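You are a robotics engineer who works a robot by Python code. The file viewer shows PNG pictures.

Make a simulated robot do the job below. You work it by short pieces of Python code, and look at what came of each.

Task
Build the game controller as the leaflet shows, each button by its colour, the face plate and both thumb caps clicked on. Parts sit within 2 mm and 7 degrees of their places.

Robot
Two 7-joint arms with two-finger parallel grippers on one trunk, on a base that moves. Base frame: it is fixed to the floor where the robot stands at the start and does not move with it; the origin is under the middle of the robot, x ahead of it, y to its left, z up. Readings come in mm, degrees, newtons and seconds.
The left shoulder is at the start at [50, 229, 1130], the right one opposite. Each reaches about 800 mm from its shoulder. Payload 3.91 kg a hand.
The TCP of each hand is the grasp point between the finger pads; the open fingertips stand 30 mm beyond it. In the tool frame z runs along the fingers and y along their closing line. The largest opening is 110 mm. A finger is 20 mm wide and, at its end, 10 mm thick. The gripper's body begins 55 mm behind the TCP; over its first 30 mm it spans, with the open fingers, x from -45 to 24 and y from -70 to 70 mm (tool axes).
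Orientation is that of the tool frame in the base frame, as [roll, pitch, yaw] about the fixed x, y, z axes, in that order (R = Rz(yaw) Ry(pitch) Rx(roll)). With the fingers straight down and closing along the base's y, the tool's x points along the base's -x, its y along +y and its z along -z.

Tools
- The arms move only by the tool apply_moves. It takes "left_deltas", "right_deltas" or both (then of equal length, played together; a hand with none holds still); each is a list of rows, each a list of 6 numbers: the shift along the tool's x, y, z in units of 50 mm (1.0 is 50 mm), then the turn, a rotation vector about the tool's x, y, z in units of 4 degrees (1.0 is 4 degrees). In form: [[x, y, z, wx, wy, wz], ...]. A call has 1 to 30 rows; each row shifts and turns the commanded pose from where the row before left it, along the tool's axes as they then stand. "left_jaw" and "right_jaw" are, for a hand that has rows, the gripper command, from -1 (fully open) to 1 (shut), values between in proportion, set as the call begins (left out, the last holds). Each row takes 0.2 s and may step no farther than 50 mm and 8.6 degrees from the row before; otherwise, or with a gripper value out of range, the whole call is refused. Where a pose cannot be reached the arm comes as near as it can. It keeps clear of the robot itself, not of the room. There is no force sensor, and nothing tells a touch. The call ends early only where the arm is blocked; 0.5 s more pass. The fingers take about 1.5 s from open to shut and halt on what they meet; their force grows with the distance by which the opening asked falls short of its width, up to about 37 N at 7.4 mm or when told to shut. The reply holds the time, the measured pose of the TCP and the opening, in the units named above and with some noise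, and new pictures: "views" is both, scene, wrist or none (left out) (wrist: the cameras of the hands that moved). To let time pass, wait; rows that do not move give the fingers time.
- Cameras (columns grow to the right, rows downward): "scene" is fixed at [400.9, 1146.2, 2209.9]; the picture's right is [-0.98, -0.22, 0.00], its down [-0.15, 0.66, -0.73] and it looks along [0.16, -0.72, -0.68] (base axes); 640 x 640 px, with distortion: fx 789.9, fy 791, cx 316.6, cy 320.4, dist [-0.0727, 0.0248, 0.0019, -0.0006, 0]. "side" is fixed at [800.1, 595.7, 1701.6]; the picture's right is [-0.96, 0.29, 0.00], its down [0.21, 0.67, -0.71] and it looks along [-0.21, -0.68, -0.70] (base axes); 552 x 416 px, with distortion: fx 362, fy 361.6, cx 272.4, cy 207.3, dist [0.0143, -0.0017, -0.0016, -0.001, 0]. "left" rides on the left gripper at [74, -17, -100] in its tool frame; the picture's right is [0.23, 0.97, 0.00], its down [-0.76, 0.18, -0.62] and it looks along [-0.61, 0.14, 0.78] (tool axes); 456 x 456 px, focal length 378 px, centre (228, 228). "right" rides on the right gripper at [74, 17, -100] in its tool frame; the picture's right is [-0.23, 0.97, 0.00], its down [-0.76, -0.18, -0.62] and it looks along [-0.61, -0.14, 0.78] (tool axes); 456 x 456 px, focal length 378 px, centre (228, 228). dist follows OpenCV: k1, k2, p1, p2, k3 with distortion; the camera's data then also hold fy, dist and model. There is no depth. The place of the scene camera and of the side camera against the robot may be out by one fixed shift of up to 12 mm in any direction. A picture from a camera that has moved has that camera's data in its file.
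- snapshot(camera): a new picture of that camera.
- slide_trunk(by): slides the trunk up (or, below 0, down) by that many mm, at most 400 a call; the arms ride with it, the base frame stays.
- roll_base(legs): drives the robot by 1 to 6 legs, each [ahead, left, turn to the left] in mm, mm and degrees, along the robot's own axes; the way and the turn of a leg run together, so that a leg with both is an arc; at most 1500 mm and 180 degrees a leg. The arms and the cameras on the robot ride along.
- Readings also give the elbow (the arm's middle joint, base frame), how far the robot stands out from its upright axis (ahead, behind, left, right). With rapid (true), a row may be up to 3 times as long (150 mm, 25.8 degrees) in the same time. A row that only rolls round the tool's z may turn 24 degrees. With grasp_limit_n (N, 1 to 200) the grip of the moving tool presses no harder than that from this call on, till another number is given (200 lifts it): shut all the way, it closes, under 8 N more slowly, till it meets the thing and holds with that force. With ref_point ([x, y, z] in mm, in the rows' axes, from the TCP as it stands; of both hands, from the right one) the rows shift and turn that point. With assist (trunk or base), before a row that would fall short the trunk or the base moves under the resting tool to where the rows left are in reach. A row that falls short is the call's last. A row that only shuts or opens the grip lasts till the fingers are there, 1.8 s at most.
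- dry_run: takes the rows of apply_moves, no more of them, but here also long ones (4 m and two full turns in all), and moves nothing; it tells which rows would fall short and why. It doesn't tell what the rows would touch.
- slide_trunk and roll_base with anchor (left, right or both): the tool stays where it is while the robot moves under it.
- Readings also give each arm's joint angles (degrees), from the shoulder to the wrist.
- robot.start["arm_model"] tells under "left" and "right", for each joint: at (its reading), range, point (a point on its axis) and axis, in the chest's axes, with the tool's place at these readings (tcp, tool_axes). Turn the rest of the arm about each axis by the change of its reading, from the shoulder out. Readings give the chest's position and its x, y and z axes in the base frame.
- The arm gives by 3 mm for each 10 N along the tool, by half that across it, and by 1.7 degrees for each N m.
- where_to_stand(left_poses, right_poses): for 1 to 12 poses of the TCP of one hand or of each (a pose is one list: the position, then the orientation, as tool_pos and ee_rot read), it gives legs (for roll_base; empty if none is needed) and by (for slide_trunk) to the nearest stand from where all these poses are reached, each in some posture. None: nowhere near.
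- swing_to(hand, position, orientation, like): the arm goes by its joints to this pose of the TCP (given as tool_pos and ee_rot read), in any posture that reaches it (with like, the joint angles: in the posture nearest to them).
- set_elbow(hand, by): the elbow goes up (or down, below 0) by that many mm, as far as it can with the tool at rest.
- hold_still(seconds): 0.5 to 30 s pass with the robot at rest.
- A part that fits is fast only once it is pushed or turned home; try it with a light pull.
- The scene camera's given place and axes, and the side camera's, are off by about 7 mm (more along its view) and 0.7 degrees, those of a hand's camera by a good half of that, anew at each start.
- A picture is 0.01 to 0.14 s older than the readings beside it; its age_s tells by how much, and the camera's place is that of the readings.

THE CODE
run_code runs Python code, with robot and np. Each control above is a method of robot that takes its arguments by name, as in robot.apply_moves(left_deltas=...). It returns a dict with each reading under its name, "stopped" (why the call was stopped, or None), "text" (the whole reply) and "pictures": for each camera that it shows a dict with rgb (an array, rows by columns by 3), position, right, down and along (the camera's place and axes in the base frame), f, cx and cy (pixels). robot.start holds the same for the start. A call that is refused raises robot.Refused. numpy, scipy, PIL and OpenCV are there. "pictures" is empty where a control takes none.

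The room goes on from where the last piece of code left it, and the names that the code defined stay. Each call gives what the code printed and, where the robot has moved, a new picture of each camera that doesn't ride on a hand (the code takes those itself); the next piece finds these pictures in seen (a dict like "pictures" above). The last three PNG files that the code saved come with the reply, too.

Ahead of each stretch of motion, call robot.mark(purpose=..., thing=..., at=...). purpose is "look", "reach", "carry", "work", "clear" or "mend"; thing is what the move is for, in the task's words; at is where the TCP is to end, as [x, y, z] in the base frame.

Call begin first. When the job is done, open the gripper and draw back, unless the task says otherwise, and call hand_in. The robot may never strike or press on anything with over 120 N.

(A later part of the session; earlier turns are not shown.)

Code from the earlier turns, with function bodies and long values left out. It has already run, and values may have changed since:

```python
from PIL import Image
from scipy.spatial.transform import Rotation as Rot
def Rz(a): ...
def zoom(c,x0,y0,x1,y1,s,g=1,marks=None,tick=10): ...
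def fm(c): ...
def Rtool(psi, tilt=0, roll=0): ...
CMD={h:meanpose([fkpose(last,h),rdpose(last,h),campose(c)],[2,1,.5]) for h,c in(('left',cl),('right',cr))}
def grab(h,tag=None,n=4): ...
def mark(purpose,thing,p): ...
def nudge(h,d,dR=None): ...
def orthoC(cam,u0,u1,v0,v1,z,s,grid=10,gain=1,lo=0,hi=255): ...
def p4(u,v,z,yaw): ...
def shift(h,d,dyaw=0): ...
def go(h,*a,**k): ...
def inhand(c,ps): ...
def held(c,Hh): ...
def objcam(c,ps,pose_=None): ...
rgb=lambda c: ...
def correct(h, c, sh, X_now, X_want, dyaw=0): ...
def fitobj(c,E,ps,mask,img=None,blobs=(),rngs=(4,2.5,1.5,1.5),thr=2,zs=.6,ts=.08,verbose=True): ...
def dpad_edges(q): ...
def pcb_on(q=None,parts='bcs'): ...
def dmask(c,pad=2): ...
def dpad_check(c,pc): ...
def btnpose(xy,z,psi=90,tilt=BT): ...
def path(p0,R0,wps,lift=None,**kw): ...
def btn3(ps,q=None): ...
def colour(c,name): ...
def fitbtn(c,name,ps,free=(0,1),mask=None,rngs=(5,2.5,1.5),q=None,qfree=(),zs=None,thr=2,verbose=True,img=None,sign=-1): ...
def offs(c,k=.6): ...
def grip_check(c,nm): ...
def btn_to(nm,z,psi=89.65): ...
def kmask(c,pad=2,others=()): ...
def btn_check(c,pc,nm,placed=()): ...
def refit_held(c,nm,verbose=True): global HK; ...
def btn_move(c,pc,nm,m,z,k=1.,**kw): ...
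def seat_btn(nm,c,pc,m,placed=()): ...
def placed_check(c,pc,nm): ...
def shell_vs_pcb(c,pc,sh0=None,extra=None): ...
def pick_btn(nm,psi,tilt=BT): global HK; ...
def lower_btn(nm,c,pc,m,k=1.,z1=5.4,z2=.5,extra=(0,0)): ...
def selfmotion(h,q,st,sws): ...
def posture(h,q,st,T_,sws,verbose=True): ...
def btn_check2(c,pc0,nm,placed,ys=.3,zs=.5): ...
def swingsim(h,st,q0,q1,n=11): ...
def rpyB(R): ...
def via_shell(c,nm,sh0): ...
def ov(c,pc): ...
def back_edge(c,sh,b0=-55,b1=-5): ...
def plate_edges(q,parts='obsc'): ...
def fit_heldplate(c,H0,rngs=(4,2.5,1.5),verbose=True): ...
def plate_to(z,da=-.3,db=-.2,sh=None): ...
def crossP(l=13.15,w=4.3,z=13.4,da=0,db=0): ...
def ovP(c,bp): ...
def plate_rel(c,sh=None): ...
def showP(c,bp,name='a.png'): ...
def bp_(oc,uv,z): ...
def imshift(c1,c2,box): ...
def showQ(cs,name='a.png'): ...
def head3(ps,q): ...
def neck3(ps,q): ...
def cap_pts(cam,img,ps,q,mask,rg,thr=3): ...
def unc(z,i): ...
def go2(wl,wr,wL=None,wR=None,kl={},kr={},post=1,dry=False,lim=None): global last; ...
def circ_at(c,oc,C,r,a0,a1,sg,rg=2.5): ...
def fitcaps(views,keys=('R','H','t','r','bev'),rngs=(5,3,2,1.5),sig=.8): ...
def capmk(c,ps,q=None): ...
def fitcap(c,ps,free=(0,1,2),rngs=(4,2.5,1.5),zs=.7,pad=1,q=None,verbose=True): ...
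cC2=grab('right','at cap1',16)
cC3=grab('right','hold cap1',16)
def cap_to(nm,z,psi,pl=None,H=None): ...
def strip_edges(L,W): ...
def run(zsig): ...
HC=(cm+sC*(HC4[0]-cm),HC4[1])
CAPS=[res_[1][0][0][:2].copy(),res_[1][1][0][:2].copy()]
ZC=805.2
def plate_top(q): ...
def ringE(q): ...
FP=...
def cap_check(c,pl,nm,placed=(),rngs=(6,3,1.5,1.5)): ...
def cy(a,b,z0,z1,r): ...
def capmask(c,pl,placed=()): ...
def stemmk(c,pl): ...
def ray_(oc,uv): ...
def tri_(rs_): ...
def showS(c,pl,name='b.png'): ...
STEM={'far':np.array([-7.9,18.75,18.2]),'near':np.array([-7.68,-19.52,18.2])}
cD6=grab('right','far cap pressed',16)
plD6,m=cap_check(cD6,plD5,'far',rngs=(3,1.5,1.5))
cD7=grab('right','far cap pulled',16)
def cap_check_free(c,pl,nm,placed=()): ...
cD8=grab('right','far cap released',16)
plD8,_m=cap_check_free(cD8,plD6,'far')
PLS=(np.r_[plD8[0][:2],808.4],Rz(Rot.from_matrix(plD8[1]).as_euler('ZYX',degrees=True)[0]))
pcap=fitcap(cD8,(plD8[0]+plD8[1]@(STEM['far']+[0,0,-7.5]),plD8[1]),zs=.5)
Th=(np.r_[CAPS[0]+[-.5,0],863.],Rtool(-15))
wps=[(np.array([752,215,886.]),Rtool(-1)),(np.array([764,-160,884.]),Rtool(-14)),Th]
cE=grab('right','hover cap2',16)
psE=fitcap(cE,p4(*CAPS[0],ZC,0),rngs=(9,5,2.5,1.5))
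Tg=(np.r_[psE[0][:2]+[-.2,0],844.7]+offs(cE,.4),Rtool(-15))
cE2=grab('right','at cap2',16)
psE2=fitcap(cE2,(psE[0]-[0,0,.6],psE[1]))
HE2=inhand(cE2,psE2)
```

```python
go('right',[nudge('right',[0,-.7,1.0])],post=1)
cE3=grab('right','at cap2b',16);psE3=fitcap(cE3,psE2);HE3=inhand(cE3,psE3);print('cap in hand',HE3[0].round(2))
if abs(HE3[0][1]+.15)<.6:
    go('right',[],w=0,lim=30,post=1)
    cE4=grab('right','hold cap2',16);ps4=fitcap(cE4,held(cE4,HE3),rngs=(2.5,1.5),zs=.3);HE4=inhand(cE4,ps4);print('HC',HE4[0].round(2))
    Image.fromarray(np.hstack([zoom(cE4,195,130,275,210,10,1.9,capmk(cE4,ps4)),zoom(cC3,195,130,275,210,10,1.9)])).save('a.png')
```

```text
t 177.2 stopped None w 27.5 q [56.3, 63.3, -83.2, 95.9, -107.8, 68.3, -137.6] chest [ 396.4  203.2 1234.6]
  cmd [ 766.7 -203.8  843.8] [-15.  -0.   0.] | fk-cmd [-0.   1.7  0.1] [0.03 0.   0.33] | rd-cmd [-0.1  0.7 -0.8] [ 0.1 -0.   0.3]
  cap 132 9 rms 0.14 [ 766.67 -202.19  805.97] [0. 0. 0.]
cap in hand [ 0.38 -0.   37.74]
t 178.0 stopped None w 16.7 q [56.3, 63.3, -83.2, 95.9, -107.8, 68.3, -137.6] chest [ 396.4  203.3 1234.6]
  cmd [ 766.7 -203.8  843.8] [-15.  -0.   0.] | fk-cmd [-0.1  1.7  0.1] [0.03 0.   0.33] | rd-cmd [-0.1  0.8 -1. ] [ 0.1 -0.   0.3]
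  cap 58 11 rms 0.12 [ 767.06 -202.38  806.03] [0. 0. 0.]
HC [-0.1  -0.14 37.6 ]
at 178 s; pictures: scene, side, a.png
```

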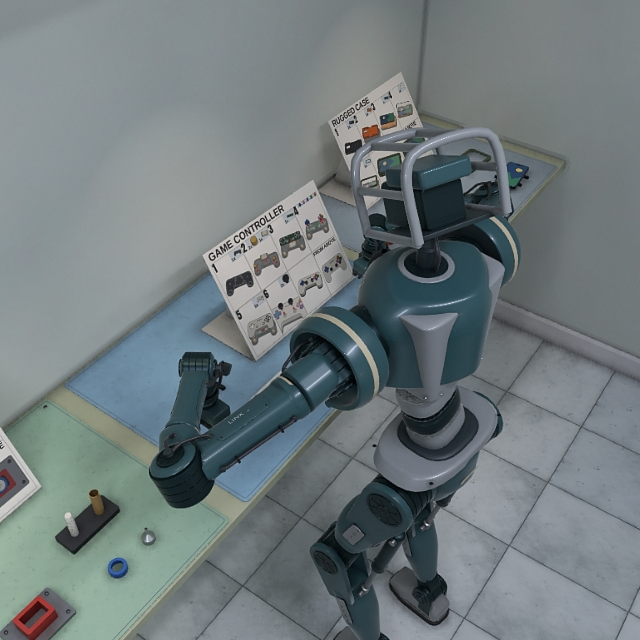

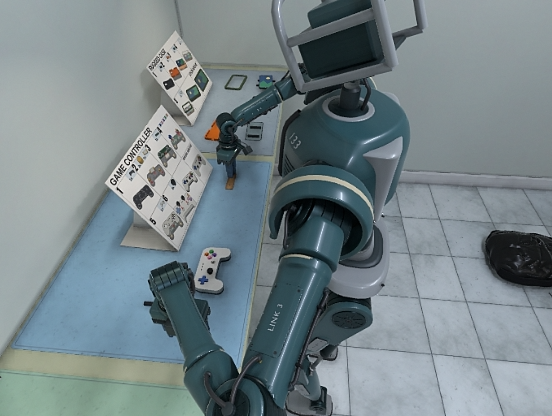

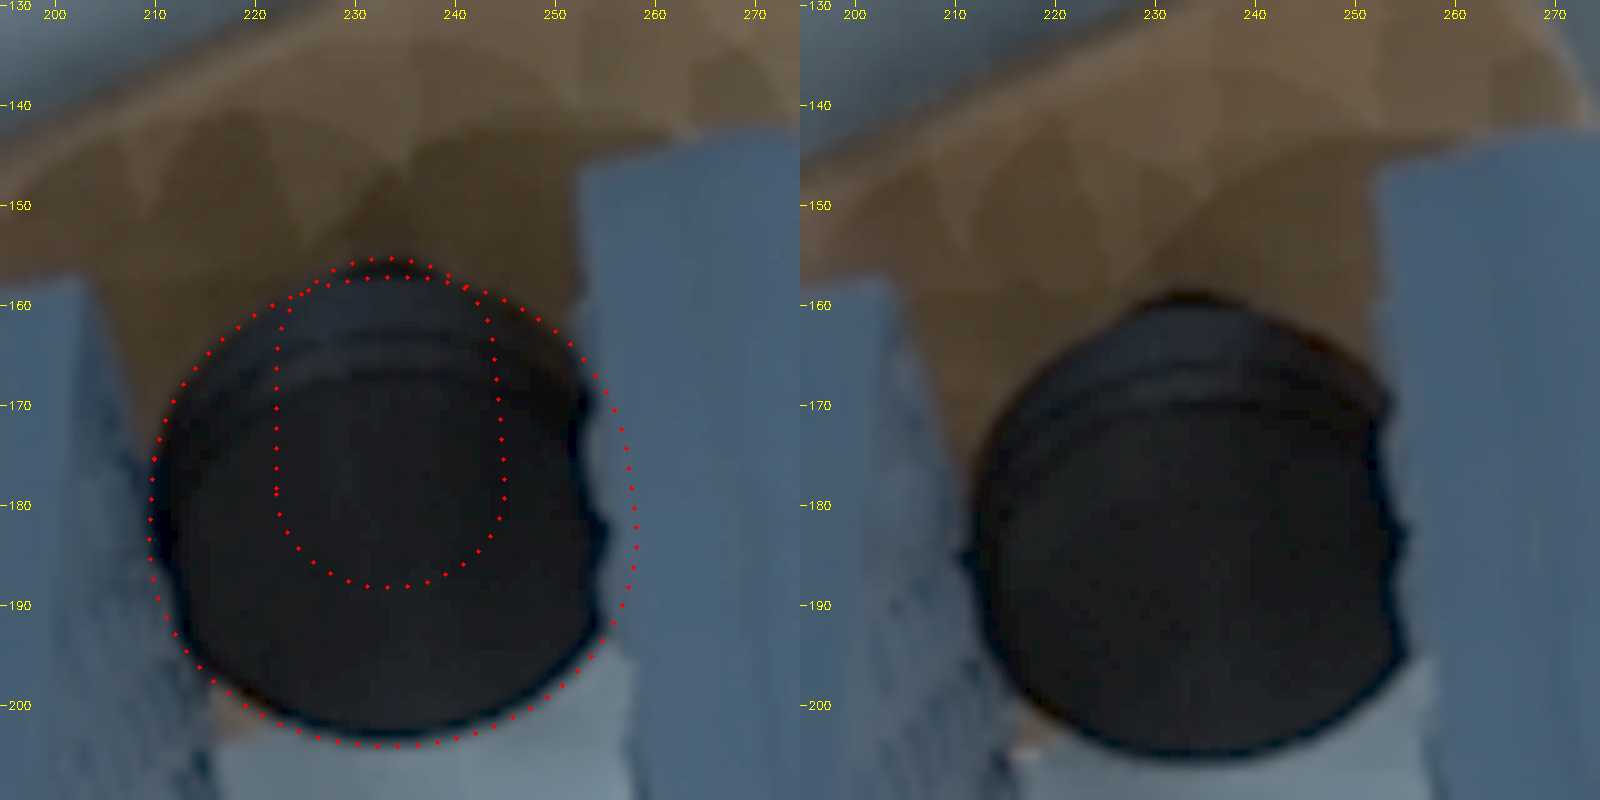

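```python
HC1=HC;HC=HE4
mark('carry','thumb cap',cap_to('near',-7.5,-15)[0])
T1=cap_to('near',8,-15);T1=(T1[0]+[1.,-1.6,0],T1[1])
wps=[(np.array([764,-160,886.]),Rtool(-15)),(np.array([754,165,888.]),Rtool(-15)),T1]
go('right',wps,lift=[3,8,16],post=1)
cF=grab('right','hover near stem',16);plF,m=cap_check(cF,PLS,'near',['far'])
psh=fitcap(cF,held(cF,HC),rngs=(2.5,1.5),zs=.4);print(inhand(cF,psh)[0].round(2))
Image.fromarray(zoom(cF,60,20,420,300,4,1.3,cF['pts'],tick=20)).save('a.png');showS(cF,plF)
```

```text
t 181.6 stopped None w 16.7 q [59.8, 6.0, -89.3, 93.2, -120.2, 88.9, -85.3] chest [ 396.4  203.6 1231.5]
  cmd [753.2 214.9 872.2] [-15.  -0.   0.] | fk-cmd [-0.8 -1.2 -0.8] [-0.09  0.04  0.29] | rd-cmd [-0.6 -1.1 -0.5] [ 0.1 -0.   0.3]
  fit n 107 mad 0.24 out 13 pose [761.37 235.92 808.57] [-1.42  0.39  0.04] sig [0.08 0.08 0.13 0.11 0.1  0.07]
near cap vs stem top [-0.63 -2.83  7.35] in hand [-0.11 -0.14 37.6 ] tilt [-0.007  0.001  1.   ]
  cap 60 10 rms 0.15 [753.06 213.57 833.47] [0. 0. 0.]
[-0.53 -0.23 38.29]
at 182 s; pictures: scene, side, a.png, b.png
```

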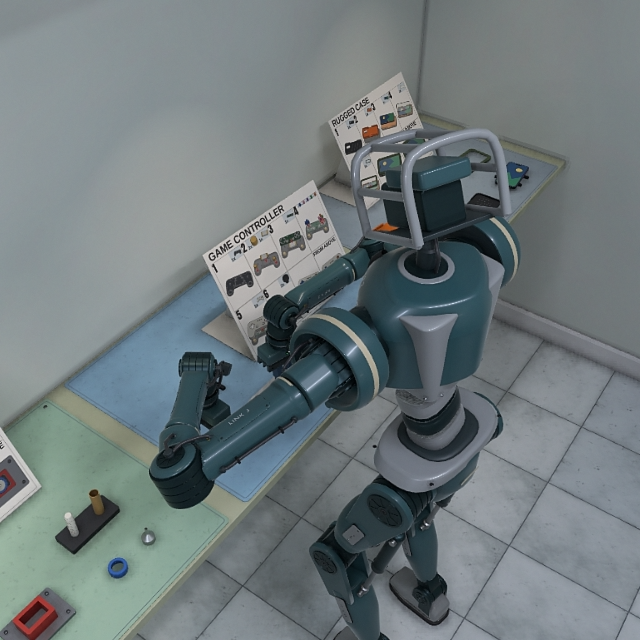

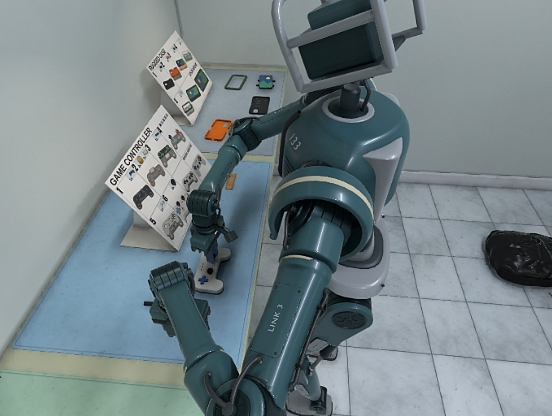

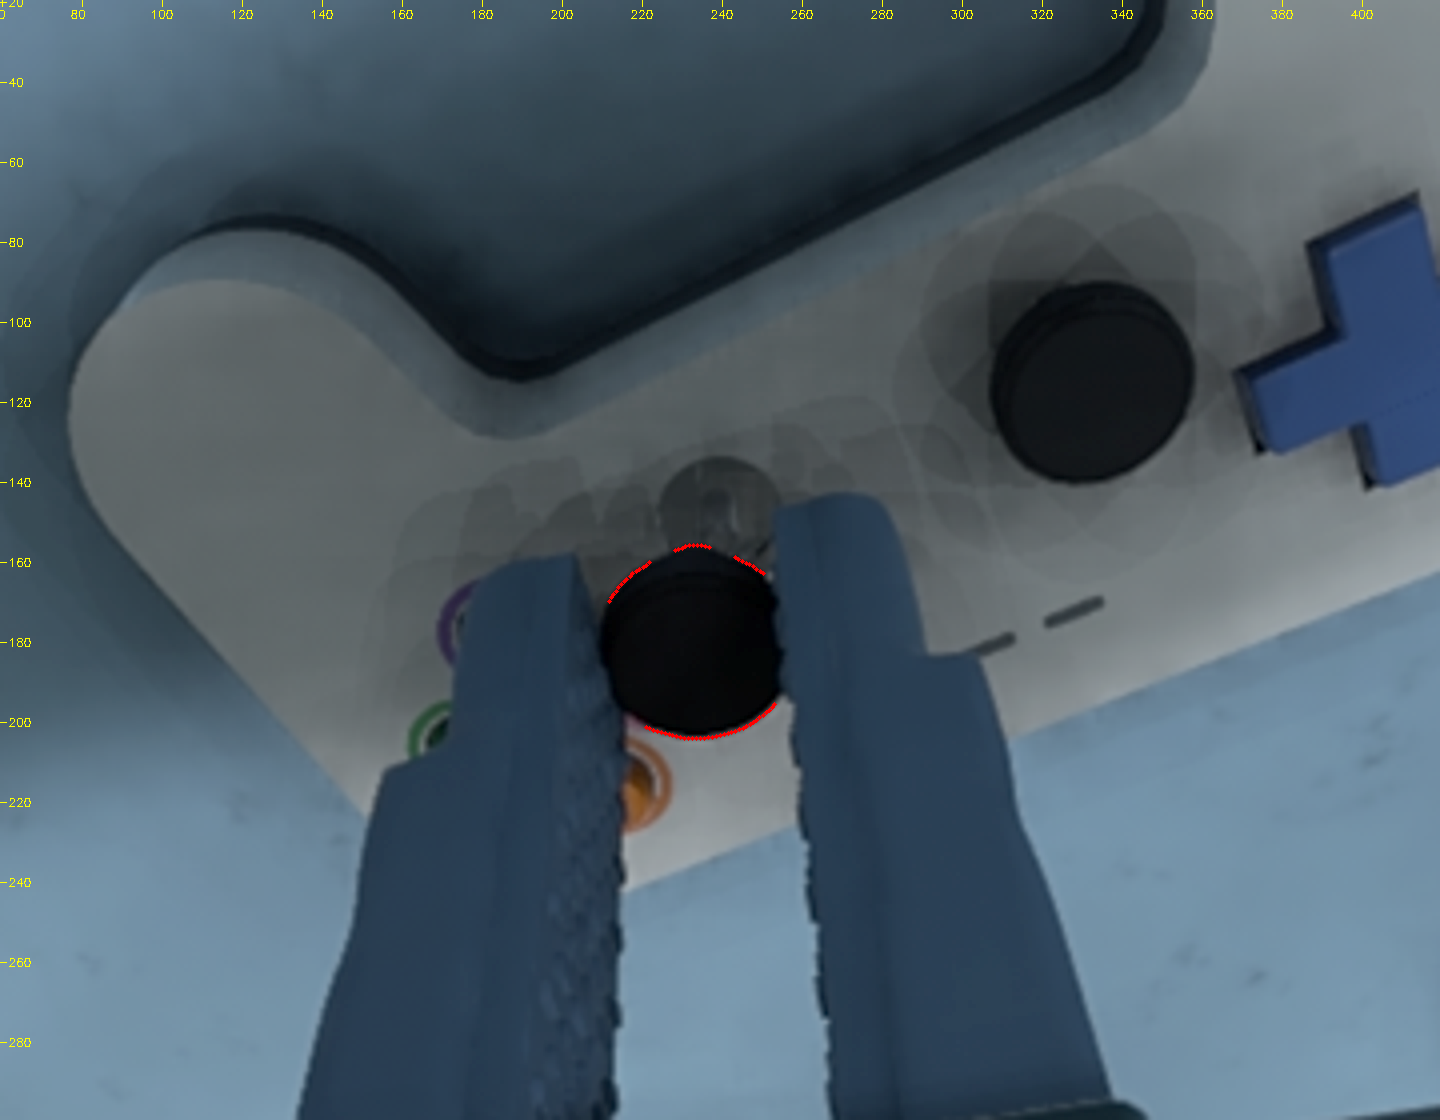

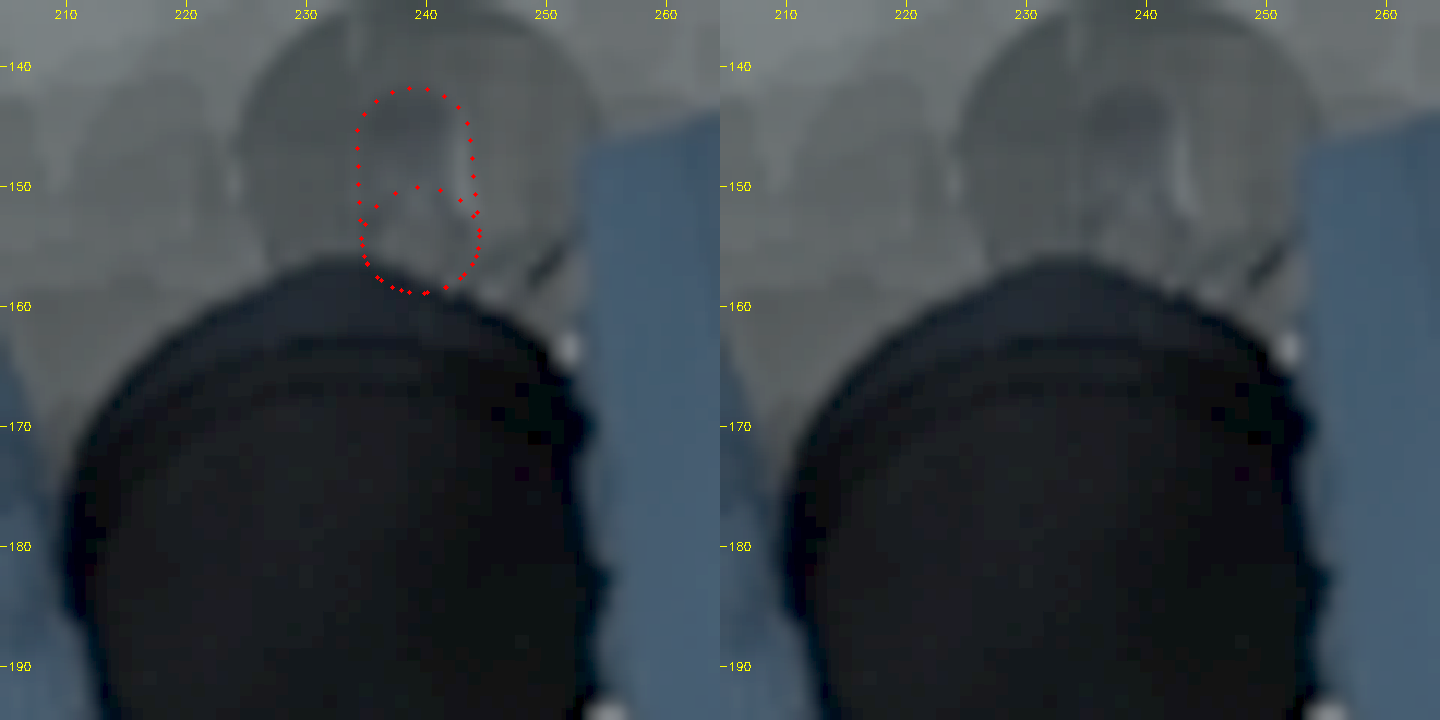

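```python
HC=(np.array([-.29,-.18,37.9]),HC[1]);STEM['near']=np.array([-7.65,-19.68,18.2])
PLS=(np.r_[plF[0][:2],808.55],Rz(-1.35))
T_=cap_to('near',2.9,-15)
print(T_[0]-cF['est'][0],offs(cF,1))
go('right',[(T_[0]+offs(cF,.4),T_[1])],step=3,post=1)
cF2=grab('right','near near stem',16);plF2,m=cap_check(cF2,PLS,'near',['far']);showS(cF2,plF2)
```

```text
[ 0.48624321  2.930253   -4.20985932] [0.68993303 1.14950977 0.44269101]
t 182.5 stopped None w 16.7 q [59.5, 5.5, -89.6, 92.3, -120.4, 88.5, -85.5] chest [ 396.4  203.6 1231.5]
  cmd [753.3 217.1 867.7] [-15.  -0.   0.] | fk-cmd [-0.9 -1.2 -0.5] [-0.08 -0.06  0.21] | rd-cmd [-0.5 -1.9  0.4] [ 0.1 -0.   0.3]
  fit n 105 mad 0.13 out 12 pose [760.79 235.57 808.12] [-1.37  0.45  0.07] sig [0.08 0.07 0.12 0.11 0.09 0.07]
near cap vs stem top [ 0.03 -0.28  3.36] in hand [-0.27 -0.16 37.9 ] tilt [-0.007  0.002  1.   ]
at 183 s; pictures: scene, side, b.png
```

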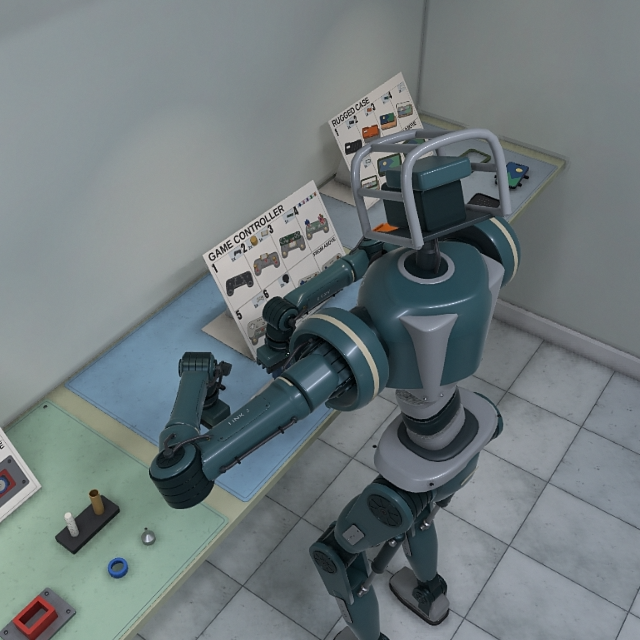

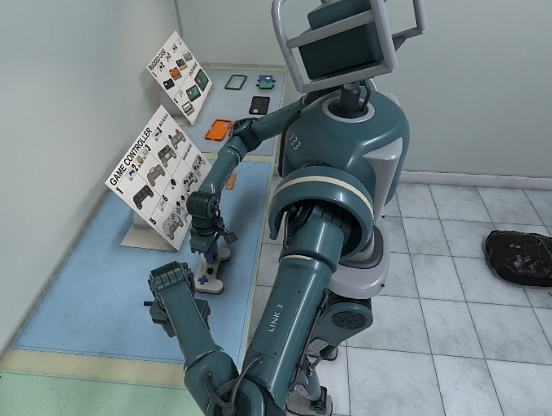

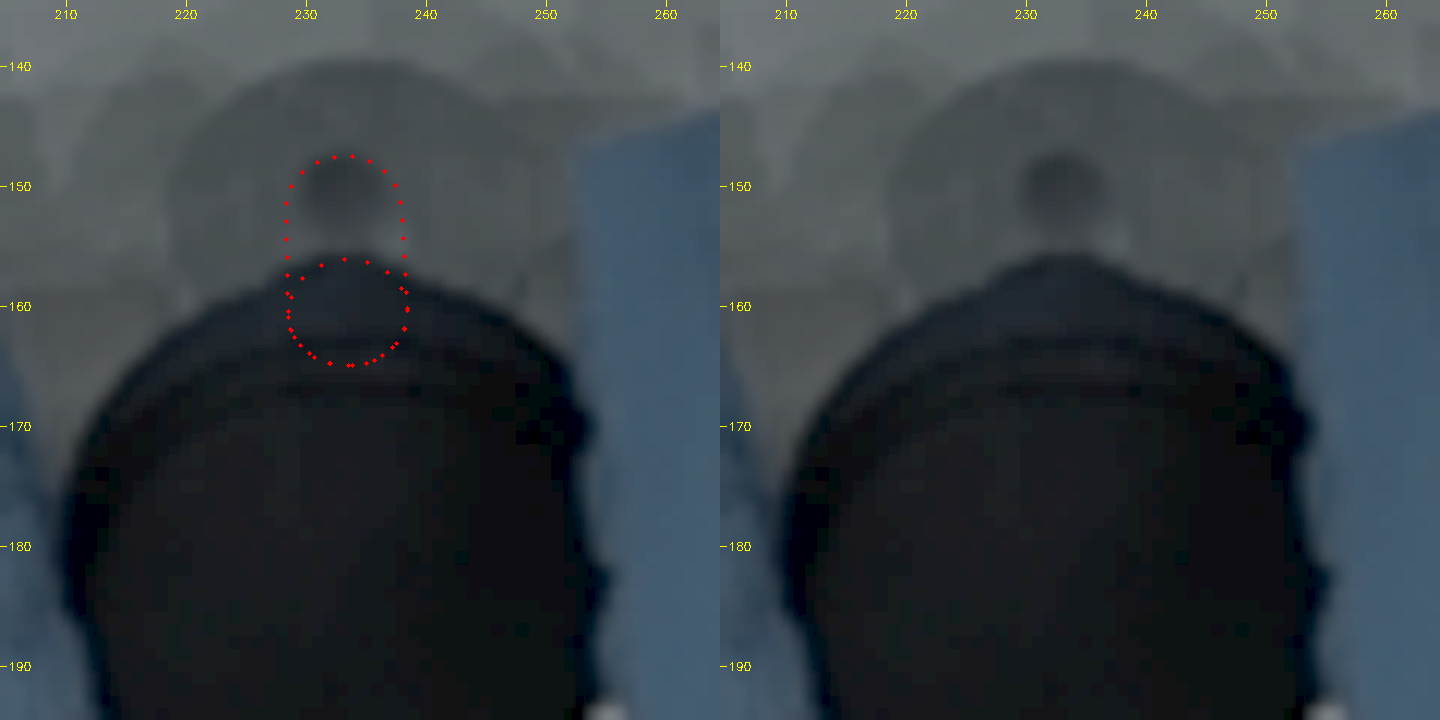

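```python
go('right',[shift('right',[0,.1,-6.2])],step=1.3,ease=False,post=1)
cF3=grab('right','on near stem',16);plF3,m=cap_check(cF3,plF2,'near',['far'],rngs=(3,1.5,1.5));showS(cF3,plF3)
```

```text
t 183.8 stopped None w 16.7 q [59.0, 5.2, -90.1, 91.4, -120.9, 87.6, -85.8] chest [ 396.4  203.7 1231.5]
  cmd [753.3 217.2 861.5] [-15.  -0.   0.] | fk-cmd [-0.9  0.5 -0.9] [-0.02 -0.08  0.35] | rd-cmd [-0.2  0.2 -0.4] [ 0.1 -0.   0.3]
  fit n 97 mad 0.13 out 8 pose [760.85 236.3  808.34] [-1.31  0.54  0.1 ] sig [0.08 0.08 0.12 0.11 0.09 0.07]
near cap vs stem top [ 0.08  0.87 -3.61] in hand [-0.23 -0.13 37.9 ] tilt [-0.009  0.002  1.   ]
at 184 s; pictures: scene, side, b.png
```

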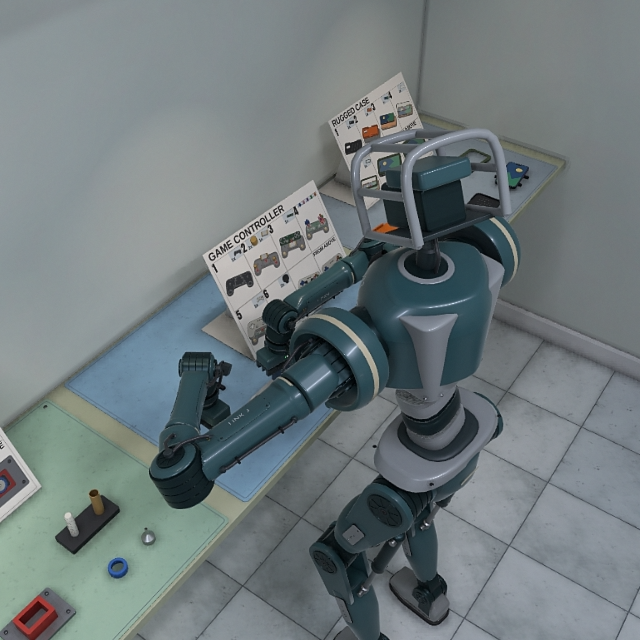

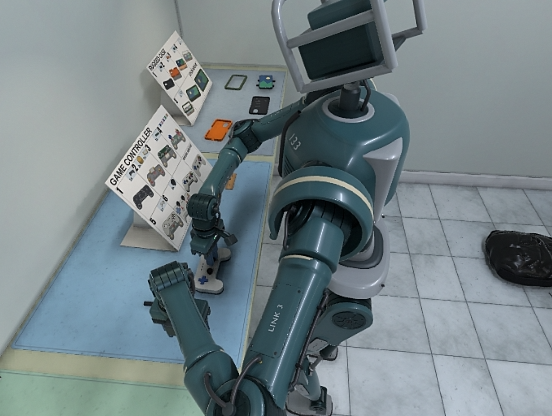

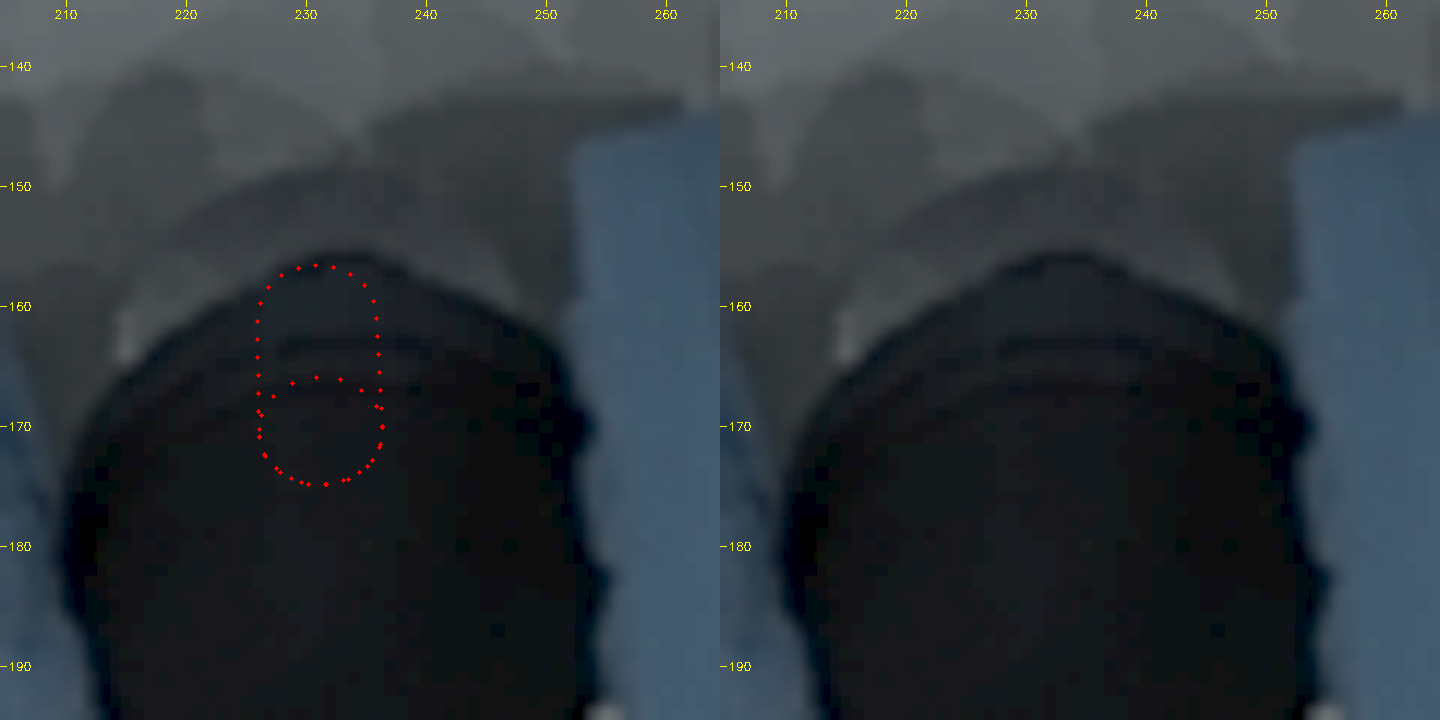

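```python
mark('work','thumb cap',cap_to('near',-7.5,-15)[0])
go('right',[shift('right',[0,-.55,-2]),shift('right',[0,-.55,-11])],step=1.9,ease=False,rnd=0,post=2)
cF4=grab('right','near cap pressed',16);plF4,m=cap_check(cF4,plF3,'near',['far'],rngs=(4,2.5,1.5,1.5))
Image.fromarray(zoom(cF4,60,20,456,300,4,1.4,tick=20)).save('a.png')
```

```text
t 185.5 stopped None w 16.7 q [58.8, 5.1, -90.4, 90.9, -121.2, 87.1, -86.1] chest [ 396.7  202.9 1233. ]
  cmd [753.3 216.7 850.5] [-15.  -0.   0.] | fk-cmd [-0.3  1.3  8. ] [0.1  0.02 0.38] | rd-cmd [-0.3 -0.4  6.2] [-0.2  0.1  0.3]
  fit n 95 mad 0.13 out 6 pose [761.58 236.26 809.  ] [-1.39  0.64  0.1 ] sig [0.08 0.07 0.11 0.1  0.08 0.07]
near cap vs stem top [-0.24  0.67 -7.25] in hand [-0.2  -0.16 37.9 ] tilt [-0.012  0.001  1.   ]
at 186 s; pictures: scene, side, a.png
```

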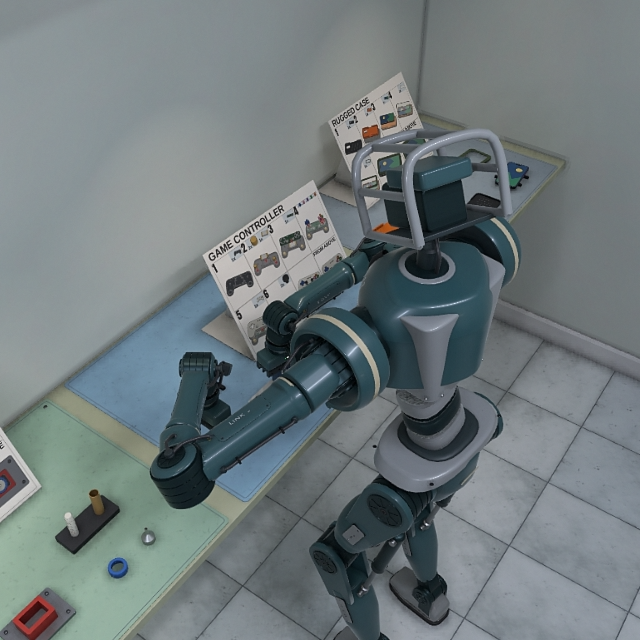

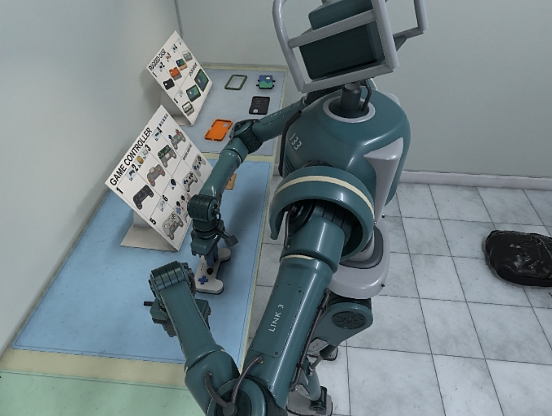

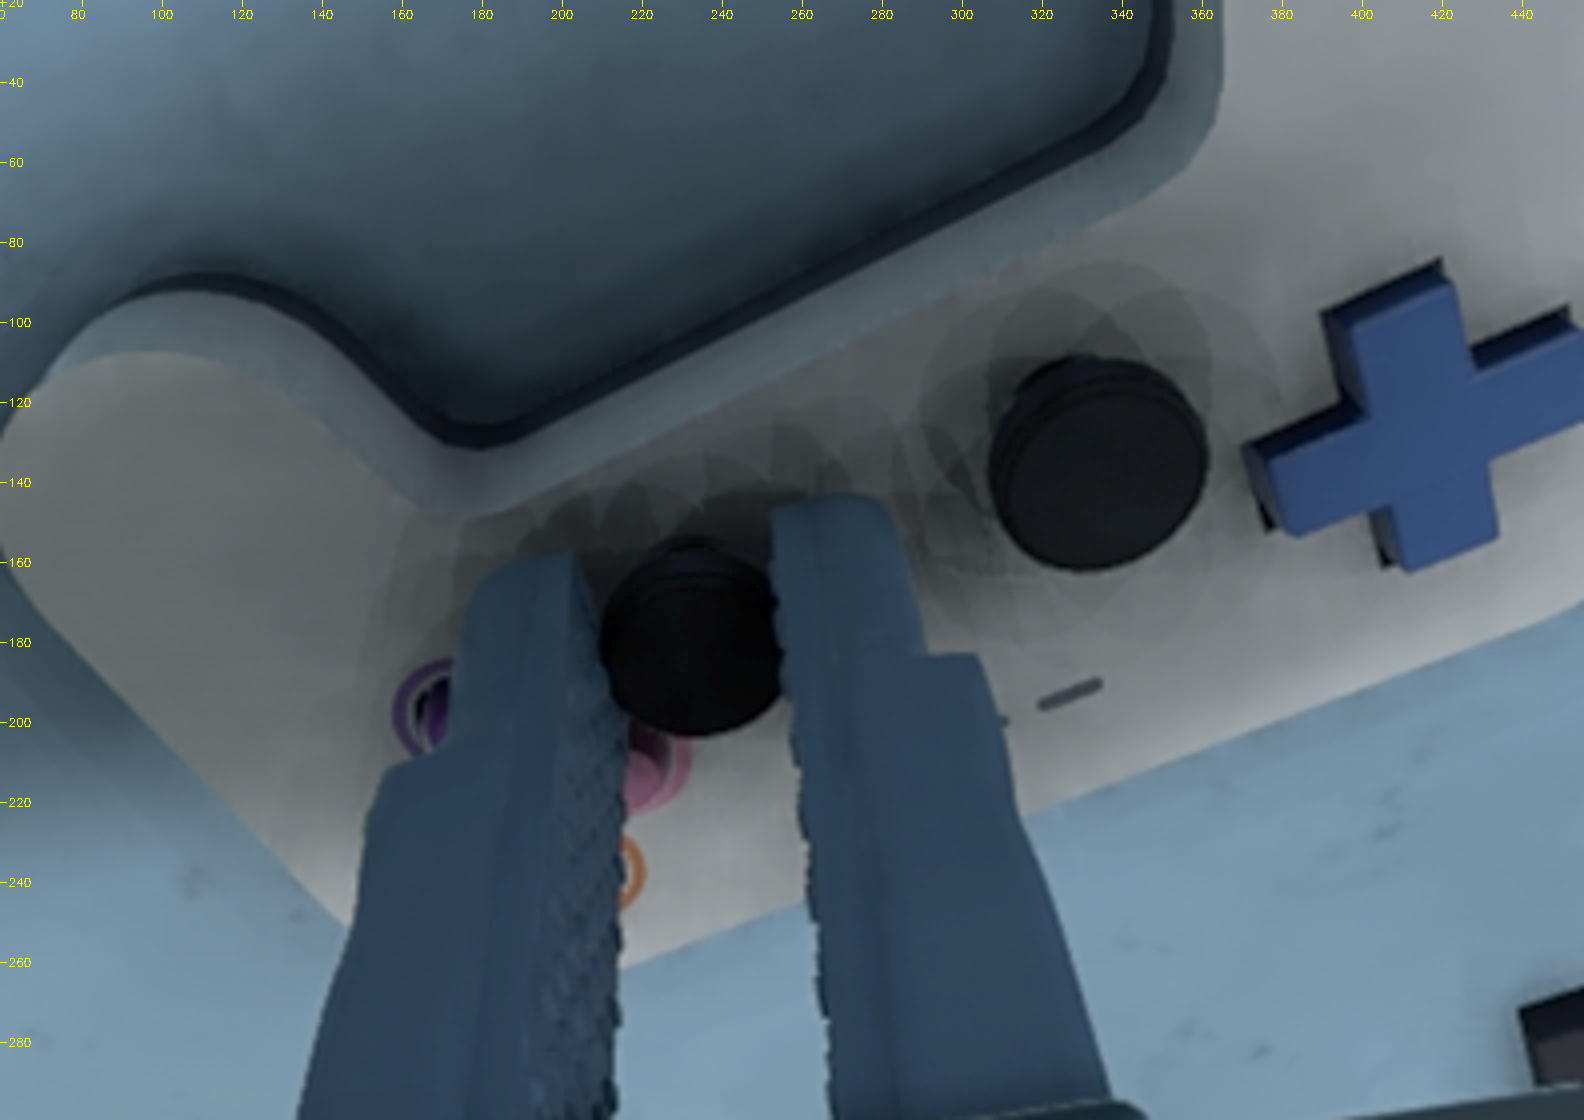

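```python
go('right',[shift('right',[0,0,10.8])],step=3.6,ease=False,post=1)
cF5=grab('right','near cap pulled',16);plF5,m=cap_check_free(cF5,(plF4[0]+[0,0,2],plF4[1]),'near',['far'])
print('far cap',imshift(cF4,cF5,(305,105,365,167)),'cross',imshift(cF4,cF5,(385,92,440,160)),'mat',imshift(cF4,cF5,(385,200,425,240)))
Image.fromarray(np.hstack([zoom(cc,150,70,456,290,3,1.5,tick=20) for cc in(cF4,cF5)])).save('a.png')
```

```text
t 186.6 stopped None w 16.7 q [58.2, 5.2, -89.6, 91.2, -121.7, 88.0, -86.2] chest [ 396.6  202.6 1233.5]
  cmd [753.3 216.7 861.3] [-15.  -0.   0.] | fk-cmd [-1.2  0.5 -1.1] [-0.03 -0.04  0.22] | rd-cmd [-0.  -0.  -1.2] [ 0.  -0.1  0.3]
  fit n 94 mad 0.15 out 4 pose [761.15 235.77 810.41] [-1.34  0.61  0.11] sig [0.09 0.08 0.13 0.12 0.1  0.07]
near cap vs stem top [-0.23  0.62 -6.29] TCP z 860.3
far cap (array([ 0.03, -0.07,  1.02]), np.float64(0.98)) cross (array([-0.4 , -0.55,  1.07]), np.float64(0.93)) mat (array([-0.63, -1.69,  0.94]), np.float64(0.95))
at 187 s; pictures: scene, side, a.png
```

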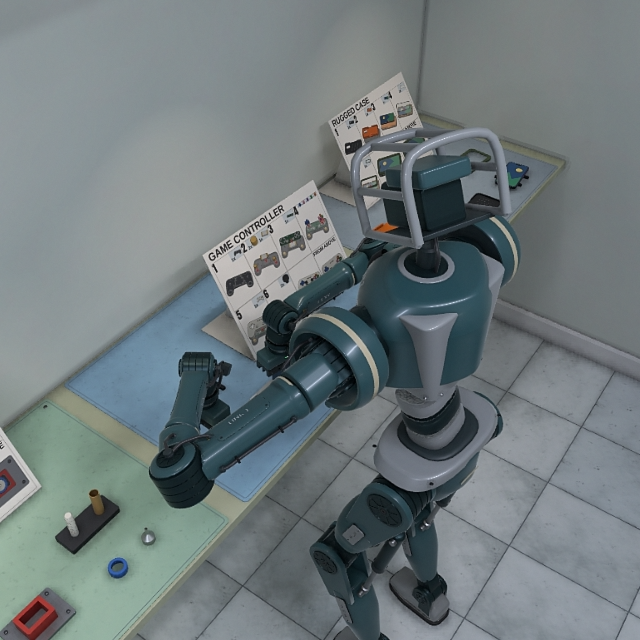

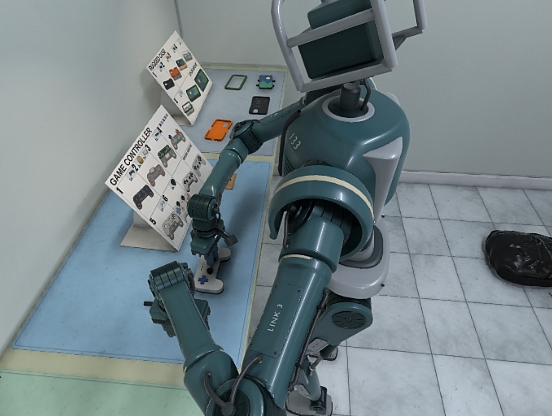

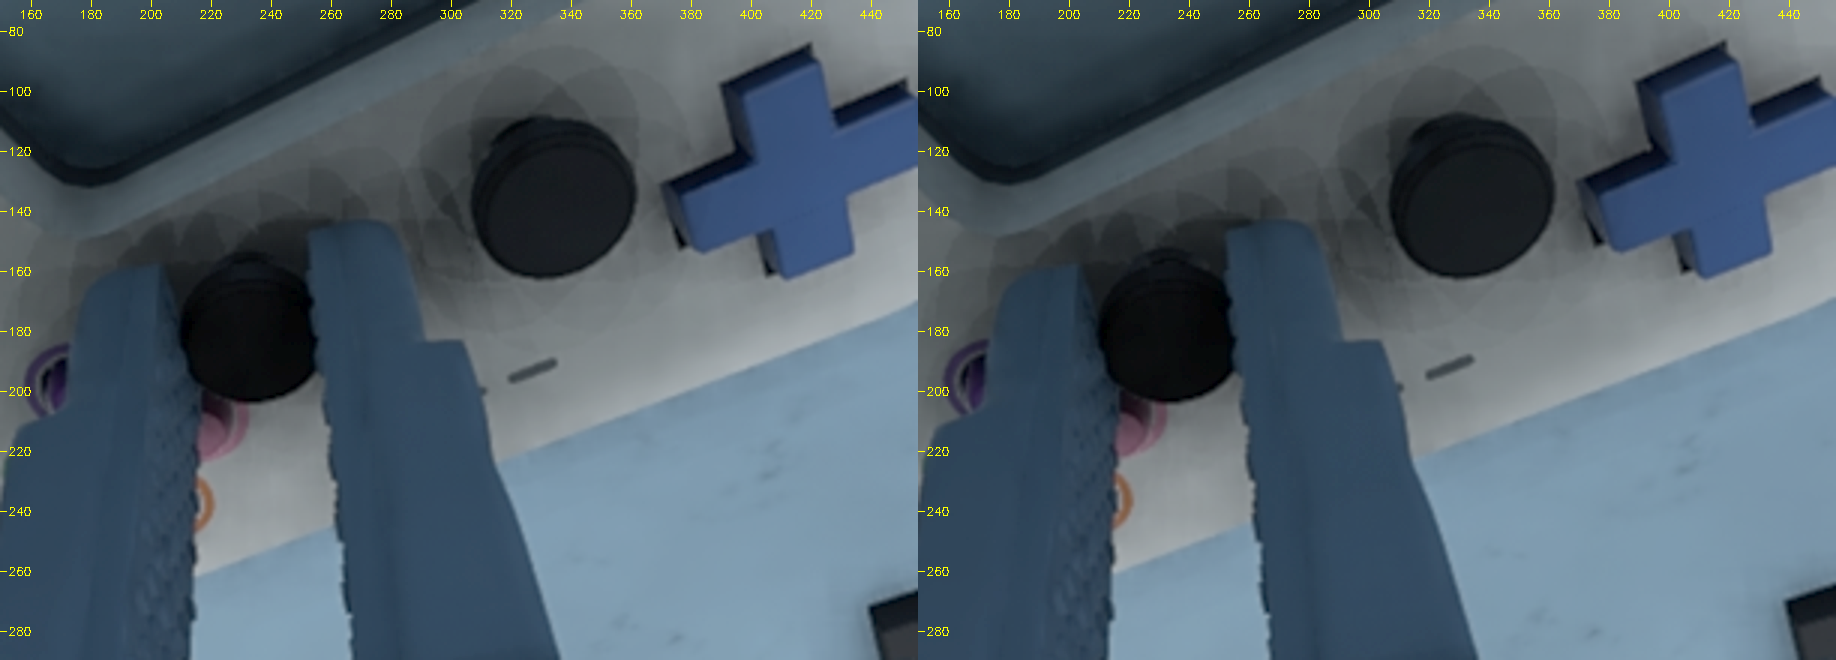

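```python
go('right',[shift('right',[0,0,-3.5])],step=1.8,ease=False,post=0)
mark('clear','game controller',[700,60,1000])
go('right',[],w=23.5,post=1)
go('right',[shift('right',[0,0,22])],step=11,ease=False)
go('right',[(np.array([738,196,945.]),Rtool(-15))],w=110,step=30,post=1)
cZ=grab('right','finished',16)
Image.fromarray(zoom(cZ,90,20,400,230,5,1.2,tick=20)).save('a.png')
```

```text
t 187.4 stopped None w 16.7 q [58.0, 5.2, -89.7, 90.9, -122.0, 87.6, -86.4] chest [ 396.4  202.7 1233.7]
  cmd [753.3 216.7 857.8] [-15.  -0.   0.] | fk-cmd [-0.4  0.6  0.3] [-0.02  0.05  0.38] | rd-cmd [-0.5  0.1 -0.4] [ 0.  -0.1  0.4]
t 188.0 stopped None w 23.7 q [58.0, 5.2, -89.7, 90.9, -121.9, 87.7, -86.4] chest [ 396.5  202.7 1233.6]
  cmd [753.3 216.7 857.8] [-15.  -0.   0.] | fk-cmd [-0.8  0.4  0.2] [-0.02 -0.04  0.27] | rd-cmd [-0.6  0.1 -0.4] [ 0.  -0.1  0.4]
t 189.0 stopped None w 23.7 q [59.8, 5.5, -88.4, 93.3, -120.2, 89.9, -85.3] chest [ 396.5  202.7 1233.6]
  cmd [753.3 216.7 879.8] [-15.  -0.   0.] | fk-cmd [-0.5  0.3 -0.5] [-0.02  0.08  0.38] | rd-cmd [-0.2 -0.9 -0. ] [-0.1  0.1  0.4]
t 190.3 stopped None w 110.1 q [64.1, 9.8, -83.2, 104.9, -114.4, 97.8, -80.8] chest [ 396.2  201.8 1232.2]
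  cmd [738. 196. 945.] [-15.  -0.   0.] | fk-cmd [-0.8 -0.9 -1. ] [-0.03  0.02  0.38] | rd-cmd [-0.6 -1.8 -1.8] [-0.1  0.   0.4]
at 190 s; pictures: scene, side, a.png
```

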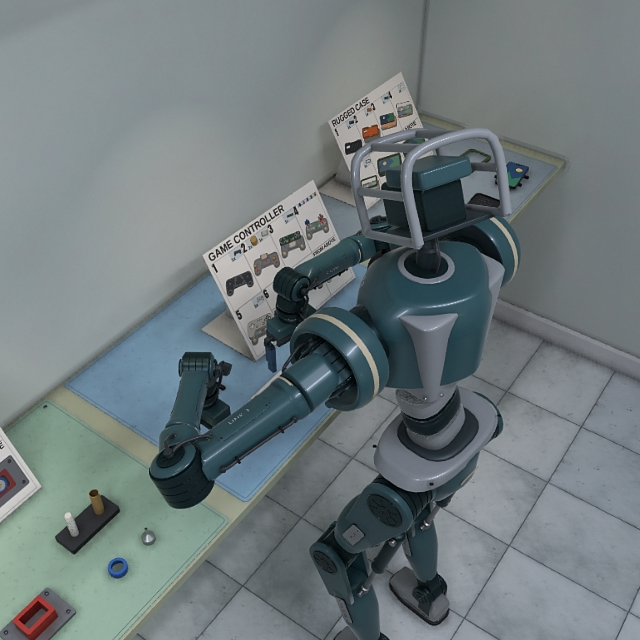

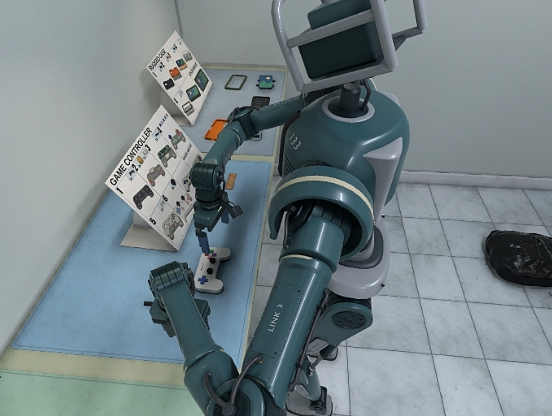

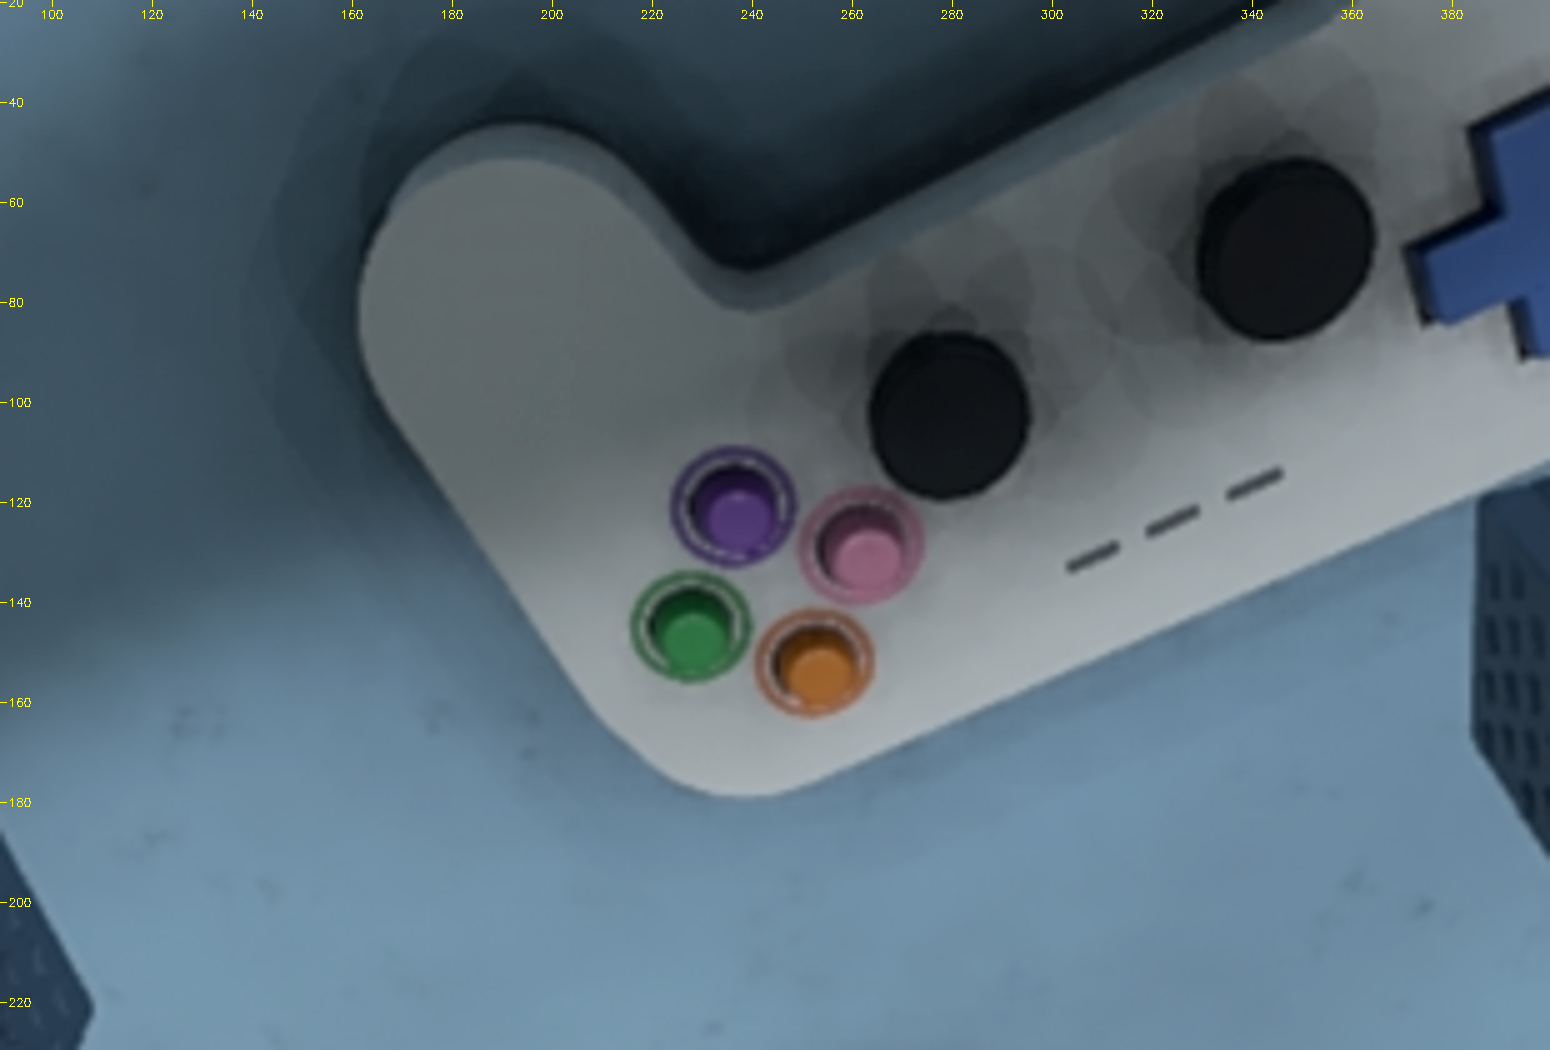

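```python
HC=(np.array([0,0,-50.]),HC[1])
plZ=fitobj(cZ,plate_top(FP),(np.r_[plF4[0][:2],808.5],Rz(-1.35)),capmask(cZ,plF4,['far','near']),img=rgb(cZ),rngs=(5,3,1.5,1.5),zs=1.5,ts=.3,thr=1.5)
for nm,b in(('far',19.13),('near',-19.13)):
    pcap=fitcap(cZ,(plZ[0]+plZ[1]@[-7.9,b,10.8],plZ[1]),zs=.3,verbose=False);print(nm,'cap vs hole centre',(plZ[1].T@(pcap[0]-plZ[0])-[-7.9,b,10.8]).round(2))
go('right',[(np.array([705,40,1010.]),Rtool(-18))],post=0)
s0=robot.start['pictures']['side'];s1=snap=robot.snapshot(camera='side')['pictures']['side']
sc0=robot.start['pictures']['scene'];sc1=robot.snapshot(camera='scene')['pictures']['scene']
Image.fromarray(np.hstack([zoom(s_,90,90,290,350,4,1.1,tick=50) for s_ in(s0,s1)])).save('a.png')
Image.fromarray(np.hstack([zoom(s_,0,160,400,640,2,1.1,tick=50) for s_ in(sc0,sc1)])).save('b.png')
Image.fromarray(orthoC(objcam(cZ,plZ),-60,40,-82,75,FP['h'],8,grid=0,gain=1.2)).save('c.png')
```

```text
fit n 174 mad 0.12 out 4 pose [761.33 235.84 807.94] [-1.38  0.24  0.09] sig [0.08 0.04 0.13 0.12 0.14 0.07]
far cap vs hole centre [-0.4   0.13  0.65]
near cap vs hole centre [0.15 0.26 0.03]
t 192.3 stopped None w 110.1 q [69.5, 40.4, -75.9, 129.2, -101.8, 100.1, -83.9] chest [ 396.1  201.9 1232.7]
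  cmd [ 705.   40. 1010.] [-18.  -0.   0.] | fk-cmd [-1.1 -0.9 -1.4] [ 0.12 -0.02 -0.04] | rd-cmd [-1.7 -0.8 -0.7] [0.2 0.  0. ]
at 192 s; pictures: scene, side, a.png, b.png, c.png
```

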